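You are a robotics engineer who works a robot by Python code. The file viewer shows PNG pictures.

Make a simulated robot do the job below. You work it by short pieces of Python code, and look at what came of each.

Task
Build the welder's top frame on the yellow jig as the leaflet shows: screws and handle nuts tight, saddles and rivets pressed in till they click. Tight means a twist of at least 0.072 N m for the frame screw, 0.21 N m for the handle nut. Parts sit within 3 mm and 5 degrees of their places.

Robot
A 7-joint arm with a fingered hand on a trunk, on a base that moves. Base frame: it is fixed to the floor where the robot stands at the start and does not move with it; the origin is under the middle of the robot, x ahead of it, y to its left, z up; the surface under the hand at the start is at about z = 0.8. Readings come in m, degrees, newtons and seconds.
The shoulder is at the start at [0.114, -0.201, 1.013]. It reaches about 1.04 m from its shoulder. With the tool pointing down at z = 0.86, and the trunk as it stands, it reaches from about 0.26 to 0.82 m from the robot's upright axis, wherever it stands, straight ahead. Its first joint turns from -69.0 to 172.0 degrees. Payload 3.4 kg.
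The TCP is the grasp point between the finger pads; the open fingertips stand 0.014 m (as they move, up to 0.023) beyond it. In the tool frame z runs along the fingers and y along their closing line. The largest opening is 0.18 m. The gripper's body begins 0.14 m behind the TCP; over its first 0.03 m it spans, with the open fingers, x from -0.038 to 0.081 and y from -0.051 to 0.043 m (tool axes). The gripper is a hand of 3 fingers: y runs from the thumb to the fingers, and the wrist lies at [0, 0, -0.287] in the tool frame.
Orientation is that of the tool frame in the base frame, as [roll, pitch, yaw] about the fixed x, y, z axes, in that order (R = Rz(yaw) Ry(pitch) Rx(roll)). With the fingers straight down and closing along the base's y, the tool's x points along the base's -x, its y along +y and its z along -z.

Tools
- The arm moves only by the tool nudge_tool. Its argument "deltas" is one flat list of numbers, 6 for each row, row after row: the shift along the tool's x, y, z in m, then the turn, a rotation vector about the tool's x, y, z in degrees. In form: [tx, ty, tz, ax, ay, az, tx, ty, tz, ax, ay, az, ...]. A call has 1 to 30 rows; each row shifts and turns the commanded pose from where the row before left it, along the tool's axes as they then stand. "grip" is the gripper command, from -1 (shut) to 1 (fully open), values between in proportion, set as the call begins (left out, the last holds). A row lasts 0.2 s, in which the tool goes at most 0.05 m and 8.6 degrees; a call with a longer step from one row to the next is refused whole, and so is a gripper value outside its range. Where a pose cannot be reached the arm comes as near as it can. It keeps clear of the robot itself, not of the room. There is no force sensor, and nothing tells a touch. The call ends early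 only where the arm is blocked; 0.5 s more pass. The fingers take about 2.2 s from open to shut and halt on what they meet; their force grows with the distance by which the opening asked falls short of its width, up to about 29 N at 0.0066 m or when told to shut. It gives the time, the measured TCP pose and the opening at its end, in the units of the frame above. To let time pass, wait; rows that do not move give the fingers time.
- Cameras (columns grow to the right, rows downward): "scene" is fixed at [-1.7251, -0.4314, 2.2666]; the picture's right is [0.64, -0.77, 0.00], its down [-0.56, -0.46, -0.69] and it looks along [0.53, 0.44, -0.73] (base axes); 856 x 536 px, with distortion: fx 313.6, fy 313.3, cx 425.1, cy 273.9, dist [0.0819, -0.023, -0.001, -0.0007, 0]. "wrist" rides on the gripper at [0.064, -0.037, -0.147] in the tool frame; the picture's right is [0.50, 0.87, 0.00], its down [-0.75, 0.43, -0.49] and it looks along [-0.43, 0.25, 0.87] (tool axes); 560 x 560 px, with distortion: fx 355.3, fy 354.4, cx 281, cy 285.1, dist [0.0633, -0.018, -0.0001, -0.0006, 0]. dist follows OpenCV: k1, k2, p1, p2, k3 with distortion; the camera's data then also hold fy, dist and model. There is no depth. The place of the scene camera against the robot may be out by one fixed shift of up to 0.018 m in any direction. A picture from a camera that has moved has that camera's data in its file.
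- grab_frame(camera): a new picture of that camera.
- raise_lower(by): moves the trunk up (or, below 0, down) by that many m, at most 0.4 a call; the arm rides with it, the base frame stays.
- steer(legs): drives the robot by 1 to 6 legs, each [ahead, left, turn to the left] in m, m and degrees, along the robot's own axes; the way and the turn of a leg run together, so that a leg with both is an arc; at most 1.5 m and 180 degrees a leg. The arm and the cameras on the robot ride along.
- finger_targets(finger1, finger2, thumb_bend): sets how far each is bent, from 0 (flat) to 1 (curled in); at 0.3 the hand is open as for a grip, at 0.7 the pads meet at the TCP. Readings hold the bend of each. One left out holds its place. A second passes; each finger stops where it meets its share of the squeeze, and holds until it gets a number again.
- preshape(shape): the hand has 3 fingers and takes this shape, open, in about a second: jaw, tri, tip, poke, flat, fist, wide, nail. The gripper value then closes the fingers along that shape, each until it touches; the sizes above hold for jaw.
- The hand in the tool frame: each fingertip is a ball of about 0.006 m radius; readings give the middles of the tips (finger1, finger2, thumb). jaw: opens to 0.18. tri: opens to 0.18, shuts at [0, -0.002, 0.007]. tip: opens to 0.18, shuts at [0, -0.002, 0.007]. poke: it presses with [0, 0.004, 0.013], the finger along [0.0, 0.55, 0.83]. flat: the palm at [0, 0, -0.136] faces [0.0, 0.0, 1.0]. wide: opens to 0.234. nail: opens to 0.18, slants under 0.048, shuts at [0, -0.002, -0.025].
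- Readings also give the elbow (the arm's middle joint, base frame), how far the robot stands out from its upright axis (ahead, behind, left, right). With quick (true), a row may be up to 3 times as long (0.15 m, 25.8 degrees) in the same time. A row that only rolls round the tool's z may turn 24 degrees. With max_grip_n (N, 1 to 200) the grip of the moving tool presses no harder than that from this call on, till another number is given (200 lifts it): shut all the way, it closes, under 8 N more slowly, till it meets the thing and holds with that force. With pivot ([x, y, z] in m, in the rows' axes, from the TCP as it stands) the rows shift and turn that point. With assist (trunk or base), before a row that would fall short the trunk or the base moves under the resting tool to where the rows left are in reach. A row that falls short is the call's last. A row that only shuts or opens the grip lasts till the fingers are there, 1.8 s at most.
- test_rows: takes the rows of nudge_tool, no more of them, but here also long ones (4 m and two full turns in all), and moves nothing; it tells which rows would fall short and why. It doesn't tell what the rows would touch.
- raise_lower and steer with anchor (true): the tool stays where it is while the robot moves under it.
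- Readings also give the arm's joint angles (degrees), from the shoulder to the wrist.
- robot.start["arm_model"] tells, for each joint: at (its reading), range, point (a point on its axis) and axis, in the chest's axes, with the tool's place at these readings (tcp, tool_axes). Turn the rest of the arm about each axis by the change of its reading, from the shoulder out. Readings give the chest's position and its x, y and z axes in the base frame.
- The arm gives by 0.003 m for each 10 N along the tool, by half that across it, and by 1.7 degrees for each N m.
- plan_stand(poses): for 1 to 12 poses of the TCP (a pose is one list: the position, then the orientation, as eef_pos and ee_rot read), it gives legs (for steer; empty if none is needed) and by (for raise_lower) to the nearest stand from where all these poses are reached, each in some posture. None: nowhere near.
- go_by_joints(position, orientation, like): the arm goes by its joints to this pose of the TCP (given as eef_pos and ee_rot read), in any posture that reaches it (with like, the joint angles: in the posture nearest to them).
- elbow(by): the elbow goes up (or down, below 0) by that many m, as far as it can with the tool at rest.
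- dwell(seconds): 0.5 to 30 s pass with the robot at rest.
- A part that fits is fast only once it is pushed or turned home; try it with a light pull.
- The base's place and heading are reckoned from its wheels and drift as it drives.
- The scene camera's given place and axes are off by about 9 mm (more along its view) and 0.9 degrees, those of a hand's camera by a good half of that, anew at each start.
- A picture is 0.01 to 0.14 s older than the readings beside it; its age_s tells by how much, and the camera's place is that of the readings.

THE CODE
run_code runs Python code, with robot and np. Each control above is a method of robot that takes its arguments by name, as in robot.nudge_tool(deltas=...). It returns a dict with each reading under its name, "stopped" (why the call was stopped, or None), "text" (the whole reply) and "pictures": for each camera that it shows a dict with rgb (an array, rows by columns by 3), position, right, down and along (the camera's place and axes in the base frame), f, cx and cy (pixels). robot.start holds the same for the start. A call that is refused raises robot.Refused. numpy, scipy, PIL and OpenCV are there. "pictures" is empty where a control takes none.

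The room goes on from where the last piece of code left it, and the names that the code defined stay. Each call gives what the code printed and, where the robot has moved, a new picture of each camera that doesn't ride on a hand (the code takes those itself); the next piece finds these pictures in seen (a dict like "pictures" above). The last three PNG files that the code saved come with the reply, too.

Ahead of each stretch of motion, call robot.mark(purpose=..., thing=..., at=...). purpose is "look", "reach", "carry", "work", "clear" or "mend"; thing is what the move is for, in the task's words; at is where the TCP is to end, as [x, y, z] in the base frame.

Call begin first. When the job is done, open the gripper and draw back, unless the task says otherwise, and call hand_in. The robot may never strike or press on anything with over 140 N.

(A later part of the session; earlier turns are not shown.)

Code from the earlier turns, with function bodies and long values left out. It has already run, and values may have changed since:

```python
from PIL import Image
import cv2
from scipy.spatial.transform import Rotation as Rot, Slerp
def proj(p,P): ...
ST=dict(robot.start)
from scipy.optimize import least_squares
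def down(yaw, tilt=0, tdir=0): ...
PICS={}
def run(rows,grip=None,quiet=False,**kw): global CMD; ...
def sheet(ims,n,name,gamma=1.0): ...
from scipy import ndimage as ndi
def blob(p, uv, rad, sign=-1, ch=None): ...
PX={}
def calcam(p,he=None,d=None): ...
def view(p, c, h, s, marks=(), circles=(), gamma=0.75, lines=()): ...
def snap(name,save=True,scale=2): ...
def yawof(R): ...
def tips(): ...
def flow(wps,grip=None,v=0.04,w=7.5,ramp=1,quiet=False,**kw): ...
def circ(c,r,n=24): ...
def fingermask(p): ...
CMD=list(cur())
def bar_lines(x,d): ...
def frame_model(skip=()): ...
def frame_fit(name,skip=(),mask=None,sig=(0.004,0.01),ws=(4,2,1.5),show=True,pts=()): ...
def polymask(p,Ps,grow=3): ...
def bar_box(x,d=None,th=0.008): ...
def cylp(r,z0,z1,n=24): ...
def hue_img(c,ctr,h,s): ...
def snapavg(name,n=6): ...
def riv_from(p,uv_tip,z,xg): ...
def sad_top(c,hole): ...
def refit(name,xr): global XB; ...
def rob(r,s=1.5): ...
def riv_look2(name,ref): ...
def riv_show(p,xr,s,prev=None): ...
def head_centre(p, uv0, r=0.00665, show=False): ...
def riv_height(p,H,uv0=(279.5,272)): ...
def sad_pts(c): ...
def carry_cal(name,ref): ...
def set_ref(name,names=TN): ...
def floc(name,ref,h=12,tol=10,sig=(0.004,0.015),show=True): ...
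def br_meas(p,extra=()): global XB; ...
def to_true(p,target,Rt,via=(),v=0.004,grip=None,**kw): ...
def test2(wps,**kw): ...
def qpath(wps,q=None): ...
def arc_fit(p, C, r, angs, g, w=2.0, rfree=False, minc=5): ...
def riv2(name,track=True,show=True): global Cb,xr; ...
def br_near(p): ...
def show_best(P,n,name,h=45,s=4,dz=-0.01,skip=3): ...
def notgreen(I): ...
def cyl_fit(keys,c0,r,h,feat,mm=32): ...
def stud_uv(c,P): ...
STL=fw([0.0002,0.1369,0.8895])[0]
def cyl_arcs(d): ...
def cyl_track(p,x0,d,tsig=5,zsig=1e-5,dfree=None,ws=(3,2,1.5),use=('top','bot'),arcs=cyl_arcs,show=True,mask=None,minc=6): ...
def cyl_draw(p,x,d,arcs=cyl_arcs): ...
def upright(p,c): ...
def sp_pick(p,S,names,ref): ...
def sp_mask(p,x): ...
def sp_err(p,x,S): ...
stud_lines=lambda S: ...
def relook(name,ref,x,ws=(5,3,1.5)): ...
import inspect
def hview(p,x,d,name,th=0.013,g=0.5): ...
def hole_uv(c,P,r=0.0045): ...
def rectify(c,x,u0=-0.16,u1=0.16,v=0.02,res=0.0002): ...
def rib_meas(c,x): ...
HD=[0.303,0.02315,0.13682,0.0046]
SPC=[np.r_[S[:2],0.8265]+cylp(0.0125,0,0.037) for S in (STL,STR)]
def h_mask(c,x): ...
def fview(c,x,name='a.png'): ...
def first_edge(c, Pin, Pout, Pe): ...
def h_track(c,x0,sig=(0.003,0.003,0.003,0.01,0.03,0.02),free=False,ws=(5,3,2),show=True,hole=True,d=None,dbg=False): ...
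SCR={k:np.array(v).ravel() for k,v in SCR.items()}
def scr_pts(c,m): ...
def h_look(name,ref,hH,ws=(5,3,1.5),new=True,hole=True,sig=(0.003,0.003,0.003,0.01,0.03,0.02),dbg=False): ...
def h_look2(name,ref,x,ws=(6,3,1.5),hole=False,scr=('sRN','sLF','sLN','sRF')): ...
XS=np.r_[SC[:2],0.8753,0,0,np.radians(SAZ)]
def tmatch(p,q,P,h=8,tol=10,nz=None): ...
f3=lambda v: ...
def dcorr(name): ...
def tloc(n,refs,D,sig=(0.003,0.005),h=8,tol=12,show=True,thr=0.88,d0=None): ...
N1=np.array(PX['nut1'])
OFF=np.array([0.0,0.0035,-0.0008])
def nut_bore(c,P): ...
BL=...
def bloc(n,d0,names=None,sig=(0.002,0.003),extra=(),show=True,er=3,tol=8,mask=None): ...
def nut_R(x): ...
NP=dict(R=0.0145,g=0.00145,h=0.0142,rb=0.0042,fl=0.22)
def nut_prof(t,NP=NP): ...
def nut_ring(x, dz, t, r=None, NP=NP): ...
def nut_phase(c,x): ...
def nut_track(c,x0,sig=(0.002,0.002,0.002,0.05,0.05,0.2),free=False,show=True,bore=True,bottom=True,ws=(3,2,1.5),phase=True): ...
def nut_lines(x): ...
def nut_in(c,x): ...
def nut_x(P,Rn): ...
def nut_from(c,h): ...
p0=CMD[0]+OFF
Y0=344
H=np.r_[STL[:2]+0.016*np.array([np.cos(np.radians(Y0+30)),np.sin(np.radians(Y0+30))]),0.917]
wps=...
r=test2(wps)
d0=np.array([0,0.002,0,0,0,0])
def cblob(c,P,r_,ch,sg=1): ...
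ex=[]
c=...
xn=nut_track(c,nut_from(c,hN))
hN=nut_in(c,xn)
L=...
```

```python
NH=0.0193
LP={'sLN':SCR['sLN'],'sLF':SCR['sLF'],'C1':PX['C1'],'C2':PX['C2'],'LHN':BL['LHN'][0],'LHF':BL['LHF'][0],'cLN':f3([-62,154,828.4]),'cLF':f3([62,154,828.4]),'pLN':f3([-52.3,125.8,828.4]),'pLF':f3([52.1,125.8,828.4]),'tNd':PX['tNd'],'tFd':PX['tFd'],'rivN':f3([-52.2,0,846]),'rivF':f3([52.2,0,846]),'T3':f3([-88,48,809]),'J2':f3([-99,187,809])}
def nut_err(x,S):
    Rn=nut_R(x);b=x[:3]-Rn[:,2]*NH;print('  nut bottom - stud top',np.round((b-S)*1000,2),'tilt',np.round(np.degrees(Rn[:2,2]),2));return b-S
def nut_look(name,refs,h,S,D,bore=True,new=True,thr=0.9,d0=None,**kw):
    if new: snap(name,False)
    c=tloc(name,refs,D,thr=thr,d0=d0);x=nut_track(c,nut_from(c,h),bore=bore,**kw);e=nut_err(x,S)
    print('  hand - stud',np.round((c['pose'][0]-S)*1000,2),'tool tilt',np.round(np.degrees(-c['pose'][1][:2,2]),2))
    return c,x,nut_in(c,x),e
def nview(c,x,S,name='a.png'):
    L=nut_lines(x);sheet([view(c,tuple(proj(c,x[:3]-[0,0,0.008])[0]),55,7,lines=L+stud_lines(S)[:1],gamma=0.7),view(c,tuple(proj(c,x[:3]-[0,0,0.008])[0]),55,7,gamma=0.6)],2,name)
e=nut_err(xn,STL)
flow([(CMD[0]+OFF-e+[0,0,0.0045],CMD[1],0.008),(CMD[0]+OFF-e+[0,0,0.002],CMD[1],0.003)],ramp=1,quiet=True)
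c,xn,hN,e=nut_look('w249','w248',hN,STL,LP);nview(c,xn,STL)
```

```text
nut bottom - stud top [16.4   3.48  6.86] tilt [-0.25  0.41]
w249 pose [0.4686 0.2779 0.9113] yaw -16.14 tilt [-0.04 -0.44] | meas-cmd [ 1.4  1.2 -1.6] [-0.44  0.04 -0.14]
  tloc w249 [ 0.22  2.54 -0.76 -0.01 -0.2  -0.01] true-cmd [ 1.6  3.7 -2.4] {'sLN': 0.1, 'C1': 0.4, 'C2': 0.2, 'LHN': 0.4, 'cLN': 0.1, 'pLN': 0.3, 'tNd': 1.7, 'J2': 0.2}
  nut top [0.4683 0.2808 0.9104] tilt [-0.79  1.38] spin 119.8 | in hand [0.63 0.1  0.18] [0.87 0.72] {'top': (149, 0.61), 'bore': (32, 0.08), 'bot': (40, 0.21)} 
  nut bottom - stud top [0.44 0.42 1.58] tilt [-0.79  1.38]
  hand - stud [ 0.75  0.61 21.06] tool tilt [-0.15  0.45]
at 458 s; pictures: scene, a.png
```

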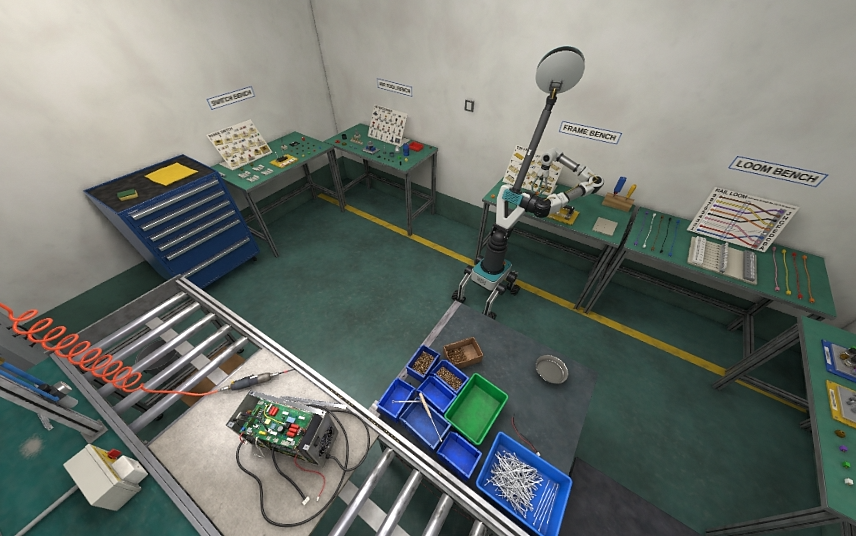

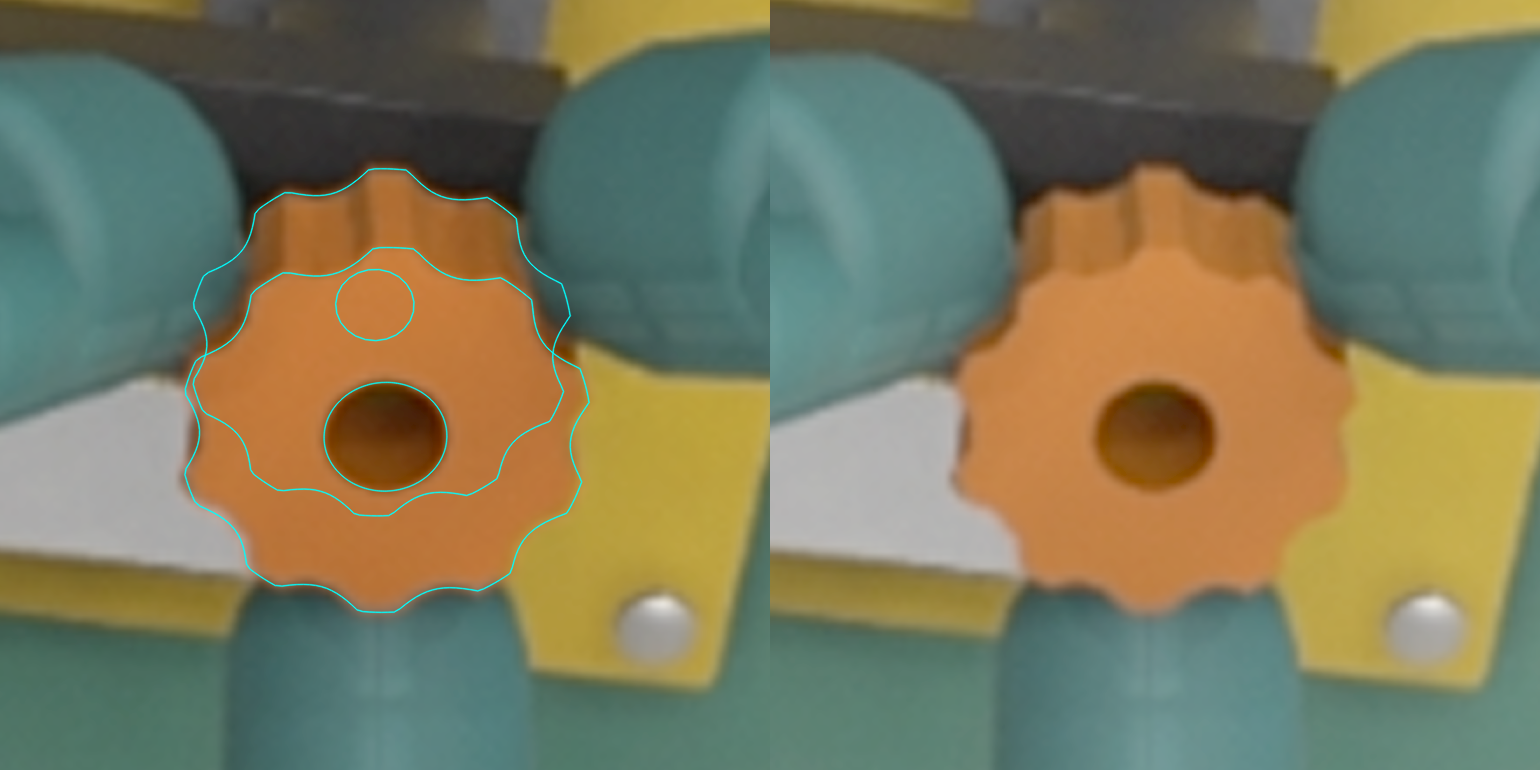

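```python
src=inspect.getsource(nut_track).replace("nut_ring(x,0,t+dt,NP=N),red)]","nut_ring(x,0,t+dt,NP=N),im)]").replace("red=np.repeat(im[...,:1],3,2);","red=np.repeat(im[...,:1],3,2);")
exec(src);NT_SRC=src
c=PICS['w246']['cal'];_,N_=nut_track(c,np.r_[N1[:2],0.8188,0,0,0],sig=(0.002,0.002,1e-5,1e-4,1e-4,0.2),free=True);NP.update(N_)
for n in ('w248','w249'):
    c=PICS[n]['cal'];xn=nut_track(c,nut_from(c,hN));e=nut_err(xn,STL)
hN=nut_in(c,xn)
flow([(CMD[0]+OFF+[-0.0005,-0.0005,-0.004],CMD[1],0.0015)],ramp=0,quiet=True);tips()
c,xn,hN,e=nut_look('w250','w249',hN,STL,LP);nview(c,xn,STL)
```

```text
nut top [0.4439 0.4301 0.8188] tilt [-0. -0.] spin -4.5 | in hand [-0.61 -0.54  0.72] [-0.05 -0.25] {'top': (160, 0.14), 'bore': (32, 0.07), 'bot': (40, 0.22)} {'R': 14.25, 'g': 1.41, 'h': 14.26, 'rb': 4.26, 'fl': 306.22}
  nut top [0.4844 0.2835 0.9158] tilt [-0.22  0.34] spin 118.1 | in hand [ 0.06 -0.15  0.18] [-0.09 -0.33] {'top': (159, 0.3), 'bore': (32, 0.07), 'bot': (40, 0.21)} 
  nut bottom - stud top [16.34  3.46  6.97] tilt [-0.22  0.34]
  nut top [0.4683 0.2807 0.9104] tilt [-0.76  1.57] spin 119.8 | in hand [0.65 0.06 0.17] [0.9 0.9] {'top': (160, 0.43), 'bore': (32, 0.1), 'bot': (40, 0.23)} 
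  nut bottom - stud top [0.4  0.32 1.6 ] tilt [-0.76  1.57]
   tips [[16.2, 8.5, 6.7], [-16.3, 9.9, 7.0], [-0.6, -17.9, 6.9]] bend [0.65, 0.65, 0.64] w 0.0252
w250 pose [0.468  0.2781 0.9078] yaw -16.15 tilt [ 0.05 -0.36] | meas-cmd [ 1.2  1.9 -1.2] [-0.36 -0.05 -0.15]
  tloc w250 [-1.96  2.22  1.04 -0.12 -1.57  0.21] true-cmd [-0.7  4.1 -0.1] {'sLN': 0.6, 'sLF': 0.7, 'C1': 3.5, 'C2': 0.1, 'LHN': 0.8, 'LHF': 1.1, 'cLN': 0.9, 'cLF': 0.8, 'pLN': 0.4, 'pLF': 0.6, 'tNd': 1.6, 'tFd': 1.2, 'rivN': 1.6, 'rivF': 0.7, 'T3': 1.3, 'J2': 0.3}
  nut top [0.4657 0.2804 0.9086] tilt [-1.87  1.23] spin 119.2 | in hand [ 0.31 -0.05  0.17] [0.45 0.66] {'top': (159, 0.4), 'bore': (32, 0.09), 'bot': (40, 0.24)} 
  nut bottom - stud top [-1.77  0.09 -0.17] tilt [-1.87  1.23]
  hand - stud [-2.1   0.47 19.29] tool tilt [-1.62  0.48]
at 459 s; pictures: scene, a.png
```

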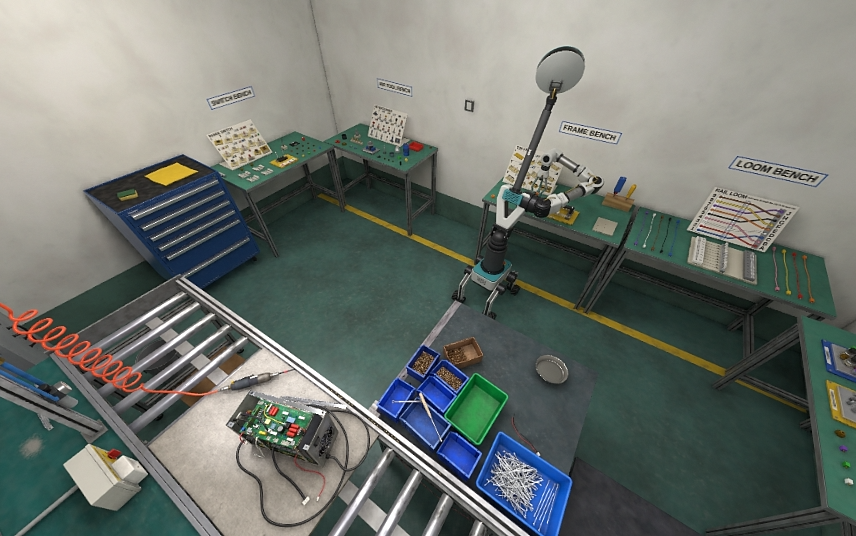

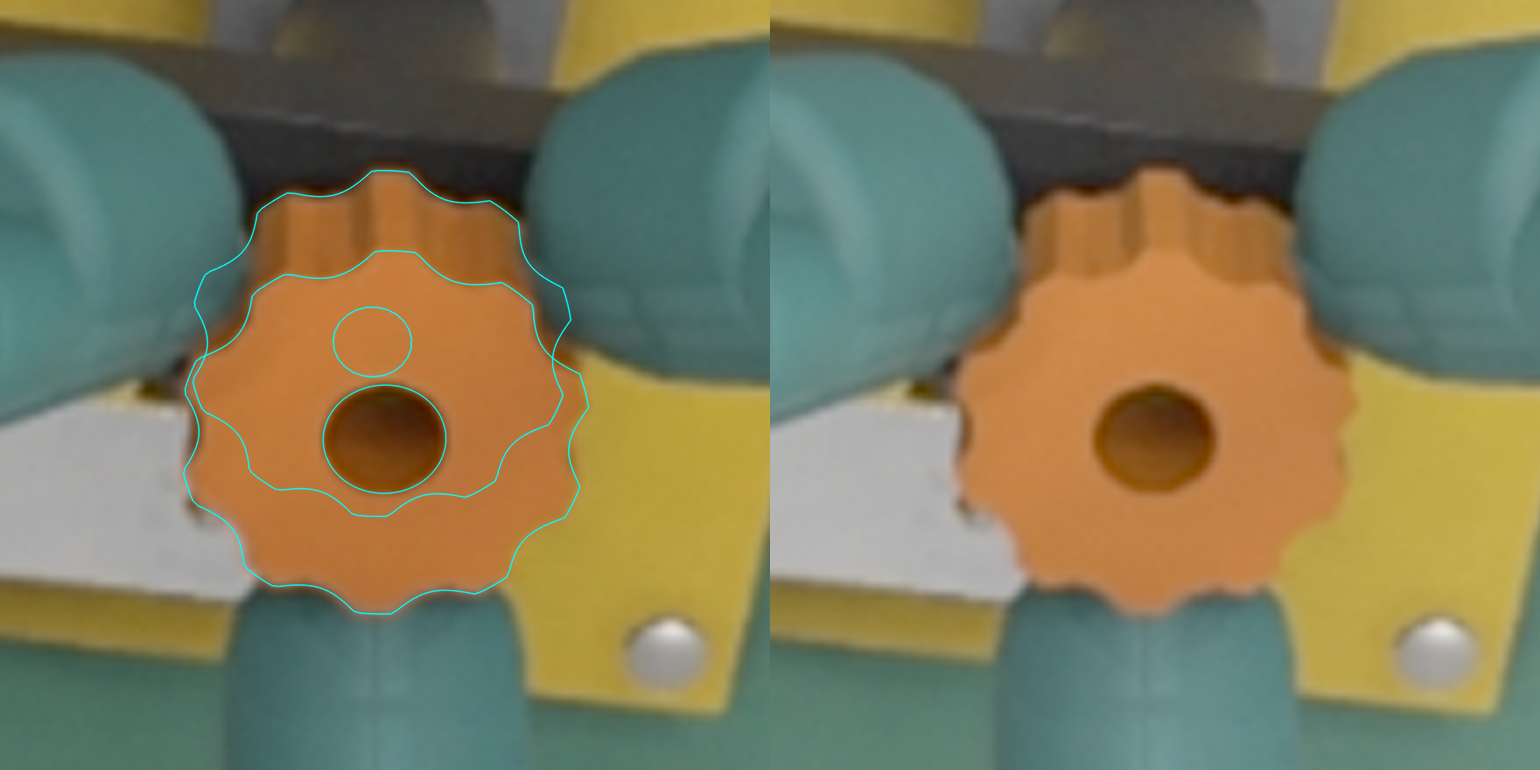

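```python
def occ(c):
    a,R=c['pose'];m=fingermask(c).astype(bool)
    return m|polymask(c,[a+(cylp(0.016,-0.001,0.02))@R.T,bar_box(XS,HD,0.0135)]+SPC,1).astype(bool)
def tloc(n,refs,D,sig=(0.003,0.005),h=7,tol=12,show=True,thr=0.88,d0=None):
    refs=[refs] if isinstance(refs,str) else refs
    d0=dcorr(refs[0]) if d0 is None else d0;cc=calcam(PICS[n],None,d0)
    MR={r:ndi.binary_dilation(occ(PICS[r]['cal']),iterations=h-3) for r in refs}
    def hid(c,m,P):
        u=proj(c,np.array(P))[0];return not(0<u[0]<559 and 0<u[1]<559) or m[int(u[1]),int(u[0])]
    for it in range(2):
        X=[];U=[];ks=[];m=ndi.binary_dilation(occ(cc),iterations=h-3)
        for k,P in D.items():
            best=(None,thr)
            if hid(cc,m,P): continue
            for r in refs:
                if hid(PICS[r]['cal'],MR[r],P): continue
                u,s=tmatch(cc,PICS[r]['cal'],np.array(P),h,tol if it==0 else 4)
                if u is not None and s>best[1]: best=(u,s)
            if best[0] is not None: X.append(P);U.append(best[0]);ks.append(k)
        if not X: print('  no marks');break
        X=np.array(X);U=np.array(U)
        s=least_squares(lambda d:np.r_[((proj(calcam(PICS[n],None,d),X)-U)/0.25).ravel(),(d-d0)[:3]/sig[0],(d-d0)[3:]/sig[1]],d0,x_scale=0.001,loss='soft_l1',f_scale=1.5)
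        cc=calcam(PICS[n],None,s.x)
    PICS[n]['cal']=cc
    if show and len(X): print('  tloc',n,np.round(s.x*np.r_[[1000]*3,[57.3]*3],2),'true-cmd',np.round((cc['pose'][0]-PICS[n]['cmd'][0])*1000,1),dict(zip(ks,np.round(np.linalg.norm(proj(cc,X)-U,axis=1),1).tolist())))
    return cc
LP['tNd']=f3([-52.3,60,846]);LP['J1']=f3([83,187,809])
c,x_,h_,e=nut_look('w249','w248',hN,STL,LP,new=False)
c,xn,hN,e=nut_look('w250','w249',hN,STL,LP,new=False);print(ST['eef_pos'],CMD[0])
```

```text
tloc w249 [ 0.11  2.56 -0.54 -0.06 -0.26 -0.05] true-cmd [ 1.5  3.7 -2.2] {'sLN': 0.2, 'C1': 0.2, 'C2': 0.2, 'LHN': 0.4, 'cLN': 0.1, 'pLN': 0.3, 'tNd': 1.5, 'J2': 0.1, 'J1': 0.3}
  nut top [0.4681 0.2807 0.9106] tilt [-0.82  1.62] spin 119.8 | in hand [0.65 0.06 0.17] [0.89 0.9 ] {'top': (160, 0.43), 'bore': (32, 0.1), 'bot': (40, 0.23)} 
  nut bottom - stud top [0.31 0.32 1.82] tilt [-0.82  1.62]
  hand - stud [ 0.64  0.63 21.29] tool tilt [-0.22  0.5 ]
  tloc w250 [ 0.39  1.72 -1.63 -0.08 -0.07 -0.03] true-cmd [ 1.6  3.6 -2.8] {'sLN': 0.1, 'C1': 0.1, 'C2': 0.2, 'LHN': 0.1, 'cLN': 0.2, 'pLN': 0.1, 'tNd': 0.2, 'T3': 0.1, 'J2': 0.1, 'J1': 0.0}
  nut top [0.468  0.2799 0.906 ] tilt [-0.36  1.2 ] spin 119.0 | in hand [ 0.31 -0.05  0.17] [0.44 0.65] {'top': (159, 0.4), 'bore': (32, 0.09), 'bot': (40, 0.24)} 
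  nut bottom - stud top [ 0.05 -0.39 -2.84] tilt [-0.36  1.2 ]
  hand - stud [ 0.24 -0.03 16.63] tool tilt [-0.12  0.45]
[0.4676, 0.2774, 0.9072] [0.4667 0.2763 0.9089]
at 459 s; pictures: none, as the robot has not moved
```

```python
flow([(CMD[0]+OFF+[0,0,-0.0025],CMD[1],0.0013)],ramp=0,quiet=True);tips()
c,xn,hN,e=nut_look('w251','w250',hN,STL,LP);print(ST['eef_pos'],CMD[0])
```

```text
tips [[14.9, 9.7, 6.4], [-14.5, 8.4, 5.7], [-0.3, -17.0, 7.1]] bend [0.65, 0.66, 0.65] w 0.0232
w251 pose [0.468  0.2777 0.9051] yaw -16.09 tilt [ 0.01 -0.36] | meas-cmd [ 1.3  1.4 -1.3] [-0.36 -0.01 -0.09]
  tloc w251 [ 0.13  1.56 -1.46 -0.08 -0.1  -0.09] true-cmd [ 1.4  3.  -2.8] {'sLN': 0.1, 'C1': 0.1, 'C2': 0.2, 'LHN': 0.0, 'cLN': 0.2, 'pLN': 0.1, 'tNd': 0.2, 'T3': 0.2, 'J2': 0.1, 'J1': 0.1}
  nut top [0.4677 0.2793 0.9032] tilt [-0.96  0.47] spin 117.5 | in hand [ 0.48 -0.11  0.48] [ 0.82 -0.22] {'top': (157, 0.38), 'bore': (32, 0.1), 'bot': (40, 0.19)} 
  nut bottom - stud top [-0.1  -0.75 -5.62] tilt [-0.96  0.47]
  hand - stud [ 0.07 -0.61 14.15] tool tilt [-0.11  0.44]
[0.4664, 0.2767, 0.9052] [0.4667 0.2763 0.9064]
at 460 s; pictures: scene
```

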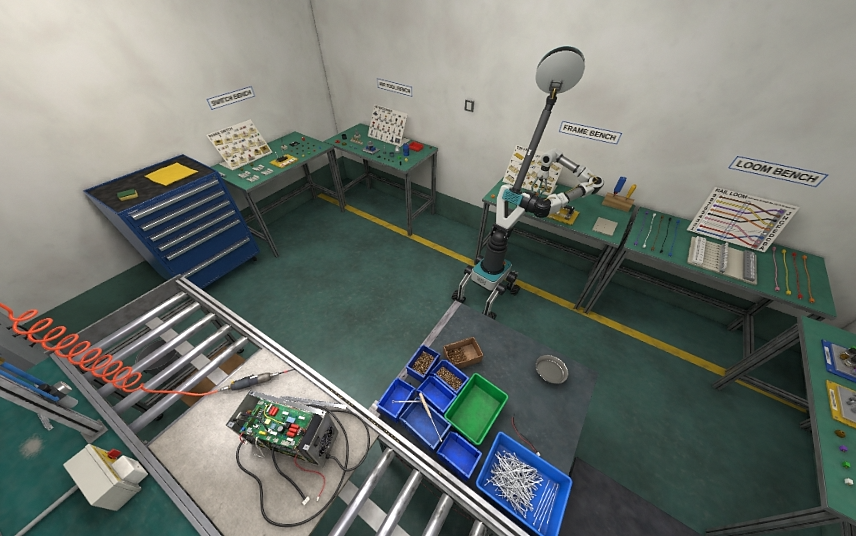

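```python
flow([(CMD[0]+OFF+[0,0.0005,-0.0025],CMD[1],0.0013)],ramp=0,quiet=True);tips()
c,xn,hN,e=nut_look('w252','w251',hN,STL,LP);print(ST['eef_pos'],CMD[0]);nview(c,xn,STL)
```

```text
tips [[15.5, 9.4, 6.0], [-14.6, 8.3, 7.2], [-0.3, -17.0, 7.1]] bend [0.65, 0.65, 0.65] w 0.0235
w252 pose [0.4671 0.2775 0.9006] yaw -16.12 tilt [ 0.01 -0.38] | meas-cmd [ 0.3  0.7 -3.3] [-0.38 -0.01 -0.12]
  tloc w252 [ 1.35  2.25  0.2  -0.06  0.02 -0.06] true-cmd [ 1.7  3.  -3.1] {'sLN': 0.2, 'C1': 0.1, 'C2': 0.2, 'LHN': 0.1, 'cLN': 0.2, 'pLN': 0.2, 'tNd': 0.1, 'T3': 0.2, 'J2': 0.1, 'J1': 0.1}
  nut top [0.4682 0.2799 0.9003] tilt [0.2  0.58] spin 117.5 | in hand [0.26 0.03 0.53] [-0.14  0.18] {'top': (159, 0.34), 'bore': (32, 0.11), 'bot': (40, 0.2)} 
  nut bottom - stud top [-0.   -0.21 -8.52] tilt [0.2  0.58]
  hand - stud [ 0.3  -0.11 11.31] tool tilt [0.01 0.45]
[0.4662, 0.2777, 0.9021] [0.4667 0.2768 0.9039]
at 461 s; pictures: scene, a.png
```

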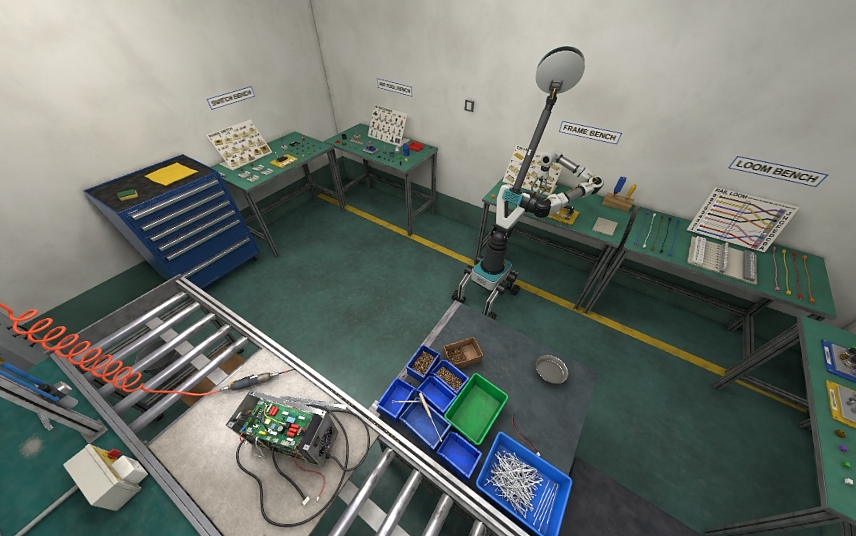

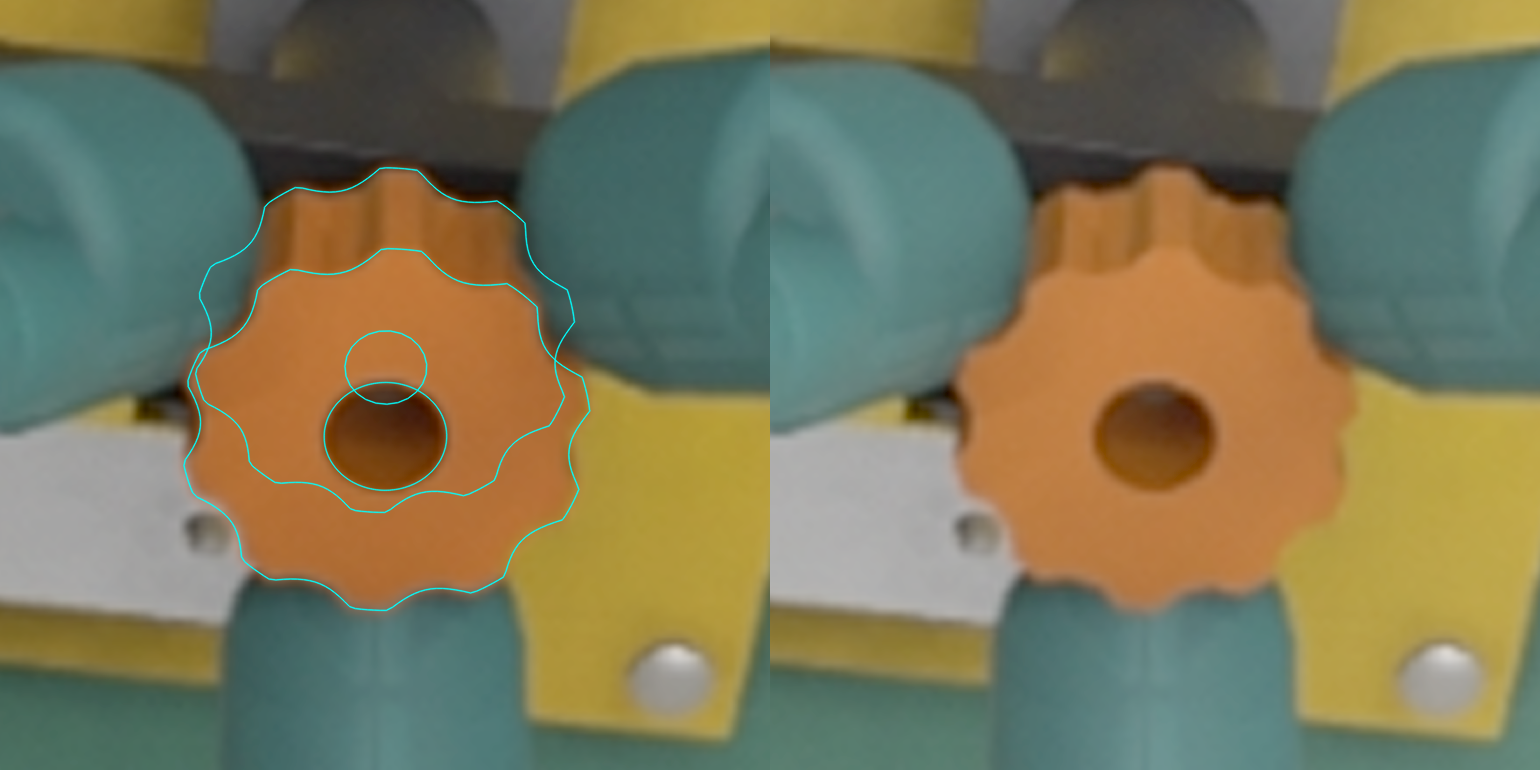

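```python
flow([(CMD[0]+OFF+[0,0,-0.0025],CMD[1],0.0013)],ramp=0,quiet=True);tips()
c,xn,hN,e=nut_look('w253','w252',hN,STL,LP);print(ST['eef_pos'],CMD[0]);nview(c,xn,STL)
```

```text
tips [[15.5, 9.4, 6.0], [-14.3, 8.1, 5.8], [0.1, -16.1, 7.5]] bend [0.65, 0.66, 0.65] w 0.0236
w253 pose [0.4674 0.2773 0.9001] yaw -16.14 tilt [ 0.02 -0.36] | meas-cmd [ 0.7  0.6 -1.3] [-0.36 -0.02 -0.14]
  tloc w253 [ 1.36  2.26  0.28 -0.07  0.02 -0.07] true-cmd [ 2.   2.8 -1. ] {'sLN': 0.1, 'C1': 0.0, 'C2': 0.1, 'LHN': 0.0, 'cLN': 0.1, 'pLN': 0.0, 'tNd': 0.1, 'T3': 0.1, 'J2': 0.1, 'J1': 0.0}
  nut top [0.4682 0.2798 0.9003] tilt [0.19 0.57] spin 117.6 | in hand [0.57 0.09 0.13] [-0.14  0.18] {'top': (159, 0.36), 'bore': (32, 0.1), 'bot': (40, 0.2)} 
  nut bottom - stud top [ 0.05 -0.22 -8.53] tilt [0.19 0.57]
  hand - stud [ 0.64 -0.27 10.9 ] tool tilt [-0.    0.44]
[0.4665, 0.2775, 0.9016] [0.4667 0.2768 0.9014]
at 461 s; pictures: scene, a.png
```

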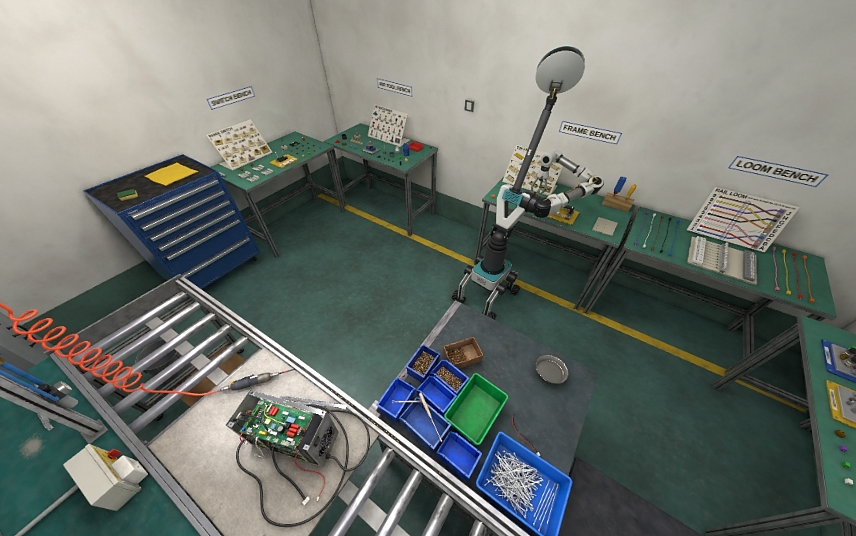

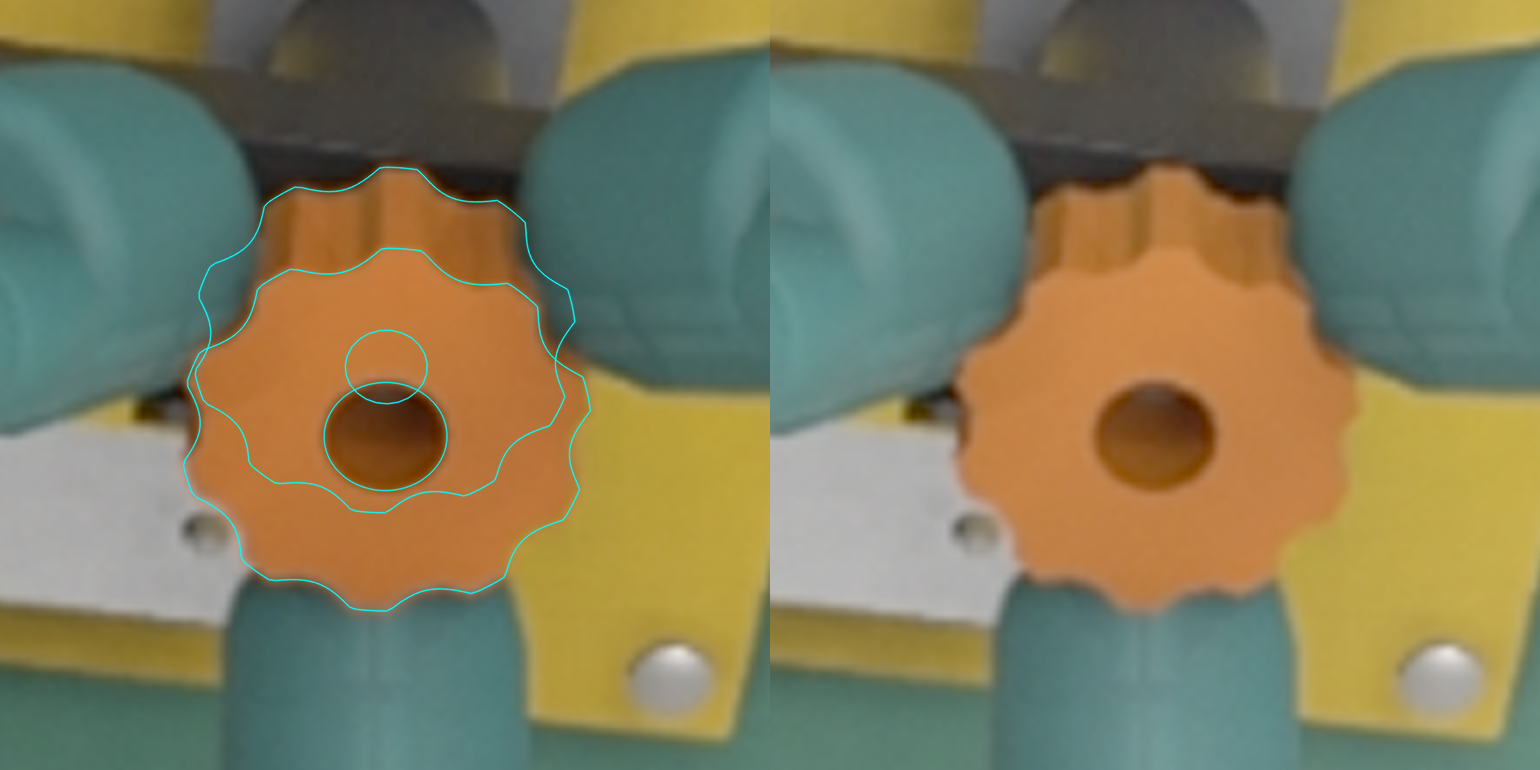

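```python
def roll_rows(ang,w=20,ramp=2):
    n=1
    while True:
        sp=np.array([min(1,(k+1)/(ramp+1),(n-k)/(ramp+1)) for k in range(n)])
        if sp.sum()*w>=abs(ang): break
        n+=1
    return [[0,0,0,0,0,float(ang*s/sp.sum())] for s in sp]
rows=roll_rows(328,18);r=robot.test_rows(deltas=[float(v) for v in np.ravel(rows)]);print(len(rows),r['text'])
robot.mark(purpose='work',thing='handle nut',at=[float(STL[0]),float(STL[1]),0.899])
run(rows);tips()
c,xn,hN,e=nut_look('w254',['w253','w248'],hN,STL,LP);print(ST['eef_pos'],CMD[0]);nview(c,xn,STL)
```

```text
21 every row is in reach
fingertips at the last pose, as now bent (base frame): [[0.45, 0.282, 0.894], [0.48, 0.289, 0.894], [0.472, 0.262, 0.893]]
t 466.0 pos [0.4672, 0.2769, 0.9003] rot [-180.0, 0.0, -163.8] w 0.024 q [154.6, 33.7, -111.6, 119.4, -54.5, 78.9, 148.6] stop None
   meas-cmd mm [ 0.5  0.1 -1.1] deg [-0.  -0.   0.2]
   tips [[14.7, 7.9, 7.8], [-14.4, 7.9, 7.1], [0.0, -17.1, 6.5]] bend [0.66, 0.65, 0.65] w 0.024
w254 pose [0.4682 0.2788 0.9009] yaw 16.09 tilt [-0.03 -0.12] | meas-cmd [ 1.4  2.  -0.6] [-0.12  0.03  0.09]
  tloc w254 [ 1.4   2.46 -6.28  0.14  1.34 -0.04] true-cmd [ 2.8  4.5 -6.8] {'sLN': 0.4, 'C2': 0.3, 'cLN': 0.2, 'pLN': 0.9, 'tNd': 0.5, 'J2': 0.3}
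  nut top [0.4692 0.2806 0.8951] tilt [ 1.5  -0.17] spin 157.4 | in hand [ 0.53 -0.5  -0.48] [-0.09 -0.18] {'top': (159, 0.41), 'bore': (32, 0.14), 'bot': (40, 0.31)} 
  nut bottom - stud top [  0.59   0.81 -13.72] tilt [ 1.5  -0.17]
  hand - stud [1.45 1.38 5.09] tool tilt [ 1.36 -0.02]
[0.4672, 0.2769, 0.9003] [0.4667 0.2768 0.9014]
at 466 s; pictures: scene, a.png
```

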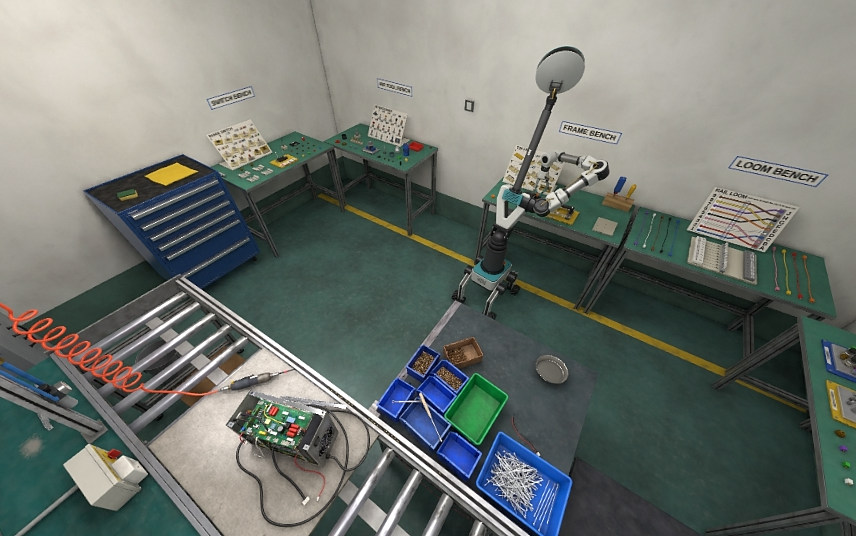

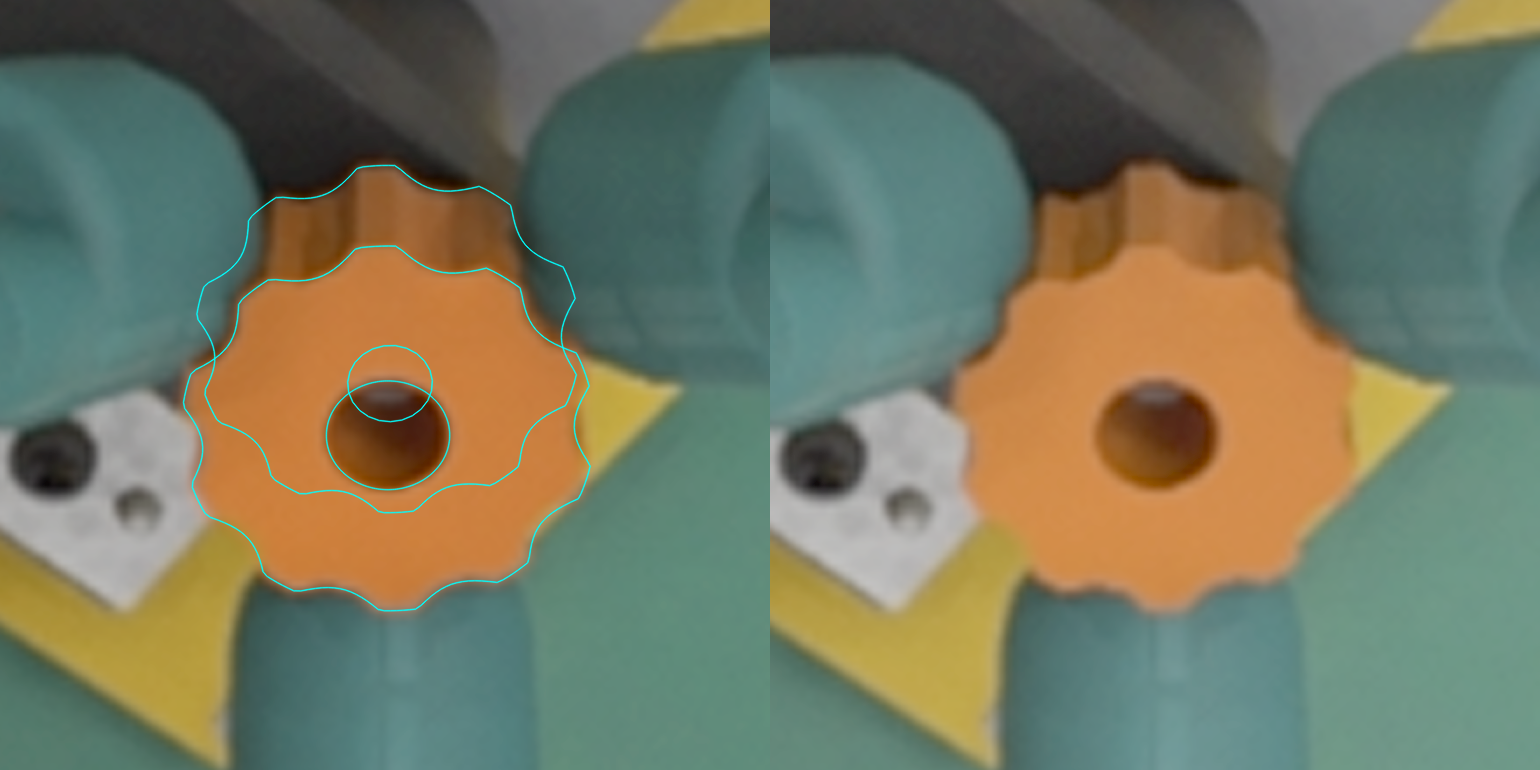

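```python
cc=calcam(PICS['w254'],None,dcorr('w253'))
L=[M[1] for M in frame_model(('Ne','Fe'))]+[circ(P,0.005) for P in SCR.values()]+[np.array([PX[k] for k in ('T1','T2','T3','T4','T1')]),np.array([PX[k] for k in ('J1','J2','J4','J3','J1')]),circ(PX['C2'],0.0045),circ(PX['C1'],0.0045)]+bar_lines(XS+[0,0,0.0005,0,0,0],HD)
sheet([view(cc,(280,180),190,4,lines=L,gamma=0.7)],1,'a.png')
for k,P in LP.items():
    u,s=tmatch(cc,PICS['w253']['cal'],np.array(P),7,12)
    if u is not None: print(k,np.round(u-proj(cc,P)[0],1),round(s,2))
```

```text
sLN [-0.7  2.8] 0.96
sLF [ 5.7 -3.8] 0.39
C1 [ 3.8 -9. ] 0.41
C2 [-1.   2.7] 0.98
LHN [-2.1  2.7] 0.86
cLN [-0.5  2.9] 0.98
cLF [-1.4 -7.2] 0.39
pLN [-0.5  2.9] 0.96
tNd [-2.   2.7] 0.99
tFd [-1.7 -2. ] 0.34
J2 [-0.8  2.9] 0.99
at 466 s; pictures: a.png
```

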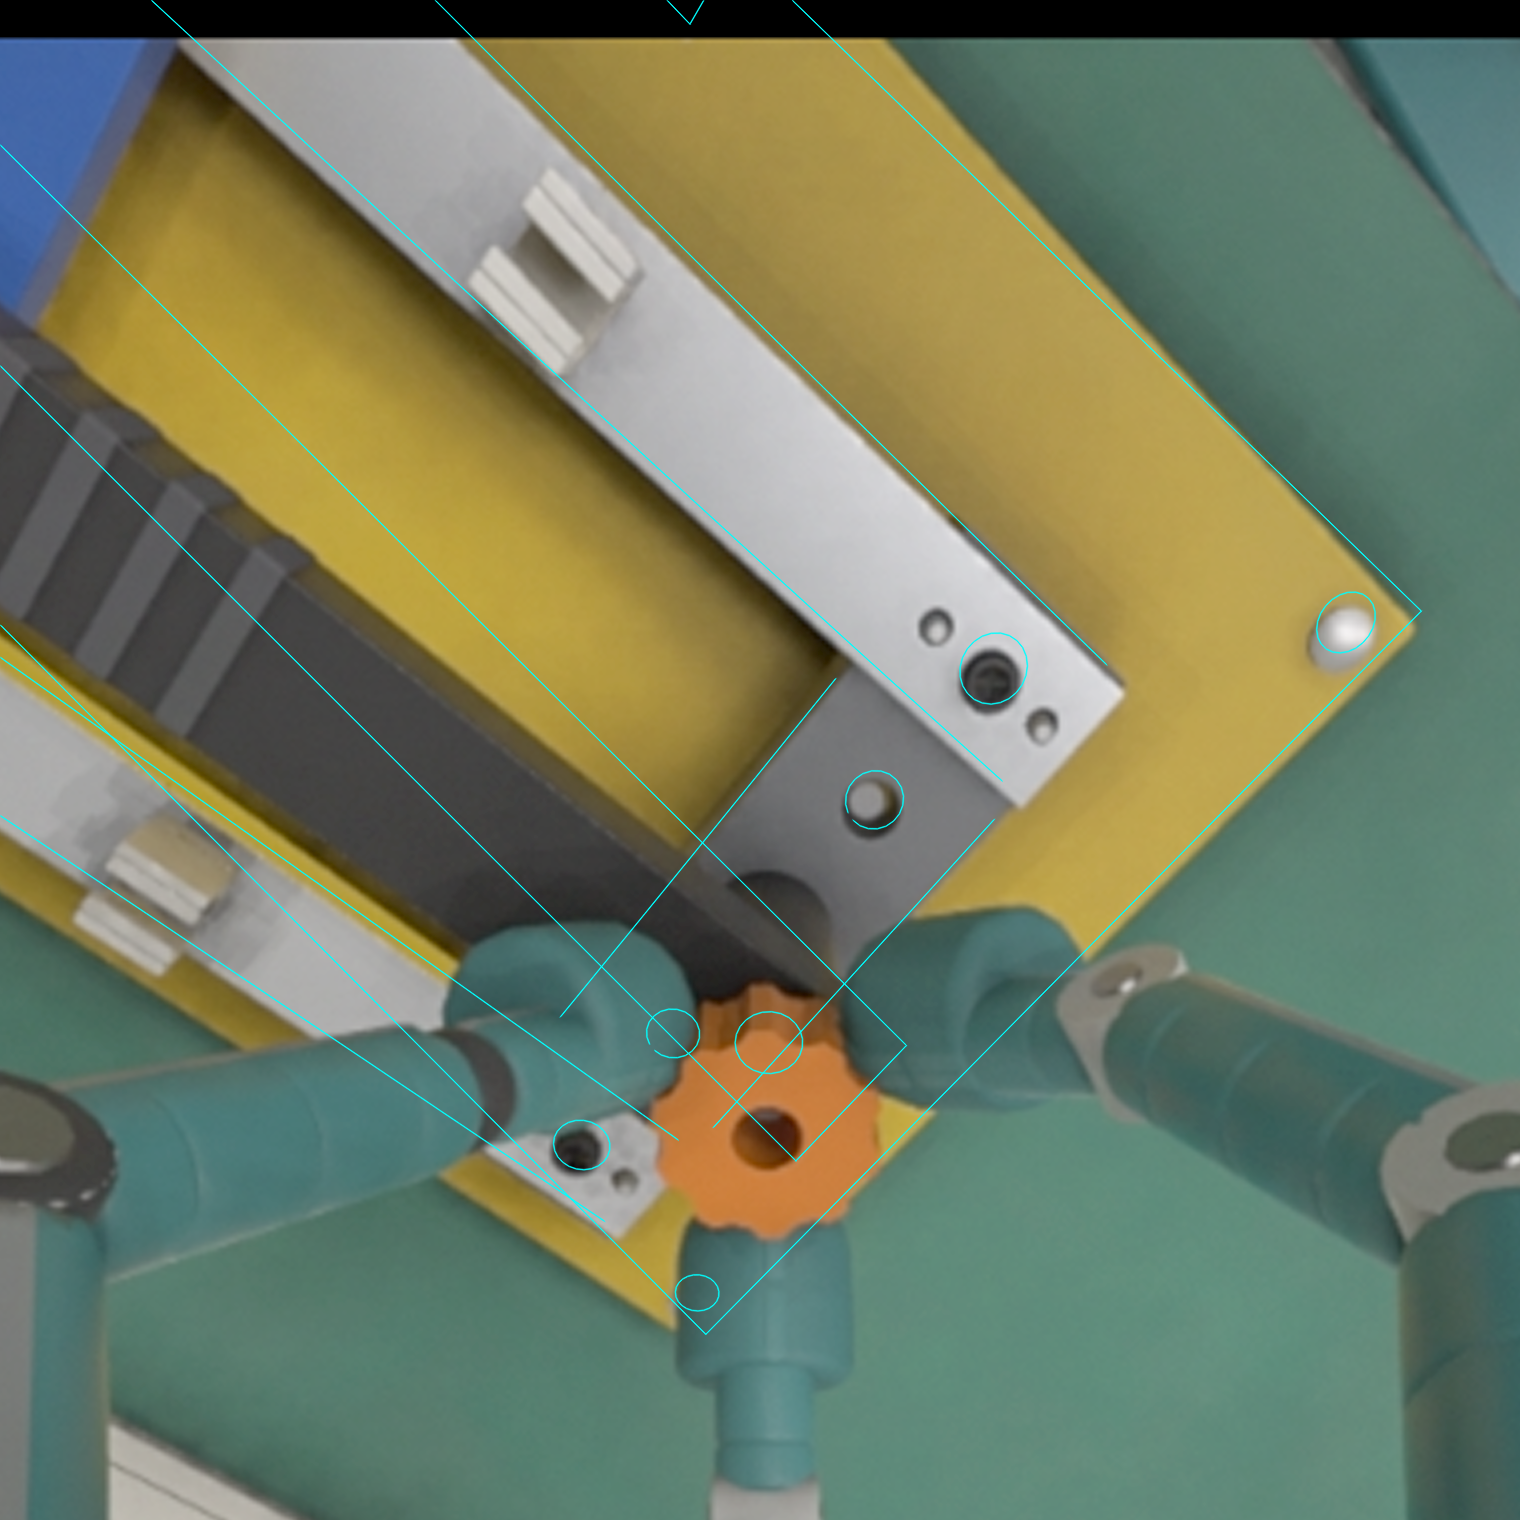

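```python
def stud_depth(c,x,show=True):
    # depth of the stud's tip under the nut's top, from its far edge as seen in the bore
    d=(x[:3]-c['position'])[:2];d=np.r_[d/np.linalg.norm(d),0];zs=np.arange(0.002,0.0135,0.0001);im=c['rgb'].astype(float);out=[]
    side=np.array([-d[1],d[0],0])
    for s in (-0.001,0,0.001):
        P=x[:3]+d*np.sqrt(0.003**2-s*s)+side*s-np.outer(zs,[0,0,1]);u=proj(c,P);v=ndi.map_coordinates(im[...,2],[u[:,1],u[:,0]],order=3);out.append(v)
    v=np.mean(out,0);g=np.gradient(ndi.gaussian_filter1d(v,3));ok=zs<0.0118;k=np.argmax(np.where(ok,g,-9))
    if show: print('  stud tip %.2f mm under the top'%(zs[k]*1000),'step %.1f'%(g[k]*10))
    return zs[k]
def loc2(n,refs,D,names,sig=(0.0015,0.002),d0=None):
    refs=[refs] if isinstance(refs,str) else refs
    d0=dcorr(refs[0]) if d0 is None else d0;cc=calcam(PICS[n],None,d0);a,R=cc['pose'];ex=[]
    m=polymask(cc,[a+(cylp(0.0145,-0.001,0.015))@R.T,bar_box(XS,HD,0.0135)],0)
    for k in ('C1','C2','C3','C4'):
        u=proj(cc,PX[k])[0]
        if 12<u[0]<548 and 12<u[1]<548 and not occ(cc)[int(u[1]),int(u[0])]:
            uv,q_=cblob(cc,PX[k],0.0045,[-0.3,-0.3,1])
            if 0.9<q_<1.2: ex.append((k,PX[k],uv,1))
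    return bloc(n,d0,names=names,extra=ex,sig=sig,mask=m,er=5)
for n in ('w252','w253'):
    c=PICS[n]['cal'];stud_depth(c,nut_track(c,nut_from(c,hN),show=False))
c=loc2('w254','w253',LP,['sLN','sLF']);xn=nut_track(c,nut_from(c,hN));nut_err(xn,STL);stud_depth(c,xn);hN=nut_in(c,xn);print((c['pose'][0]-STL)*1000,yawof(c['pose'][1]))
```

```text
stud tip 11.00 mm under the top step 5.5
  stud tip 10.90 mm under the top step 5.2
  bloc w254 [-0.25  1.34 -0.68 -0.11  0.01 -0.01] true-cmd [ 1.2  3.4 -1.2] {'sLN': 0.4, 'C2': 0.6}
  nut top [0.4675 0.2795 0.9007] tilt [0.18 0.08] spin 157.4 | in hand [ 0.53 -0.5  -0.49] [-0.09 -0.18] {'top': (159, 0.41), 'bore': (32, 0.14), 'bot': (40, 0.31)} 
  nut bottom - stud top [-0.63 -0.4  -8.12] tilt [0.18 0.08]
  stud tip 10.90 mm under the top step 17.9
[-0.2018  0.2558 10.6948] 16.07756055702997
at 466 s; pictures: none, as the robot has not moved
```

```python
ims=[]
for n in ('w251','w252','w253','w254'):
    c=PICS[n]['cal'];x_=nut_track(c,nut_from(c,hN),show=False);u=proj(c,x_[:3])[0]
    L=[circ(x_[:3]-[0,0,z],0.003) for z in (0.0109,)]
    ims.append(view(c,tuple(u),14,16,gamma=0.5));print(n,np.round(u,2))
for n in ('w251','w252','w253','w254'):
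    c=PICS[n]['cal'];x_=nut_track(c,nut_from(c,hN),show=False);u=proj(c,x_[:3])[0]
    ims.append(view(c,tuple(u+[0,-35]),32,7,gamma=0.45))
sheet(ims,4,'a.png')
```

```text
w251 [282.42 274.16]
w252 [282.45 274.59]
w253 [282.88 274.53]
w254 [281.8  274.64]
at 466 s; pictures: a.png
```

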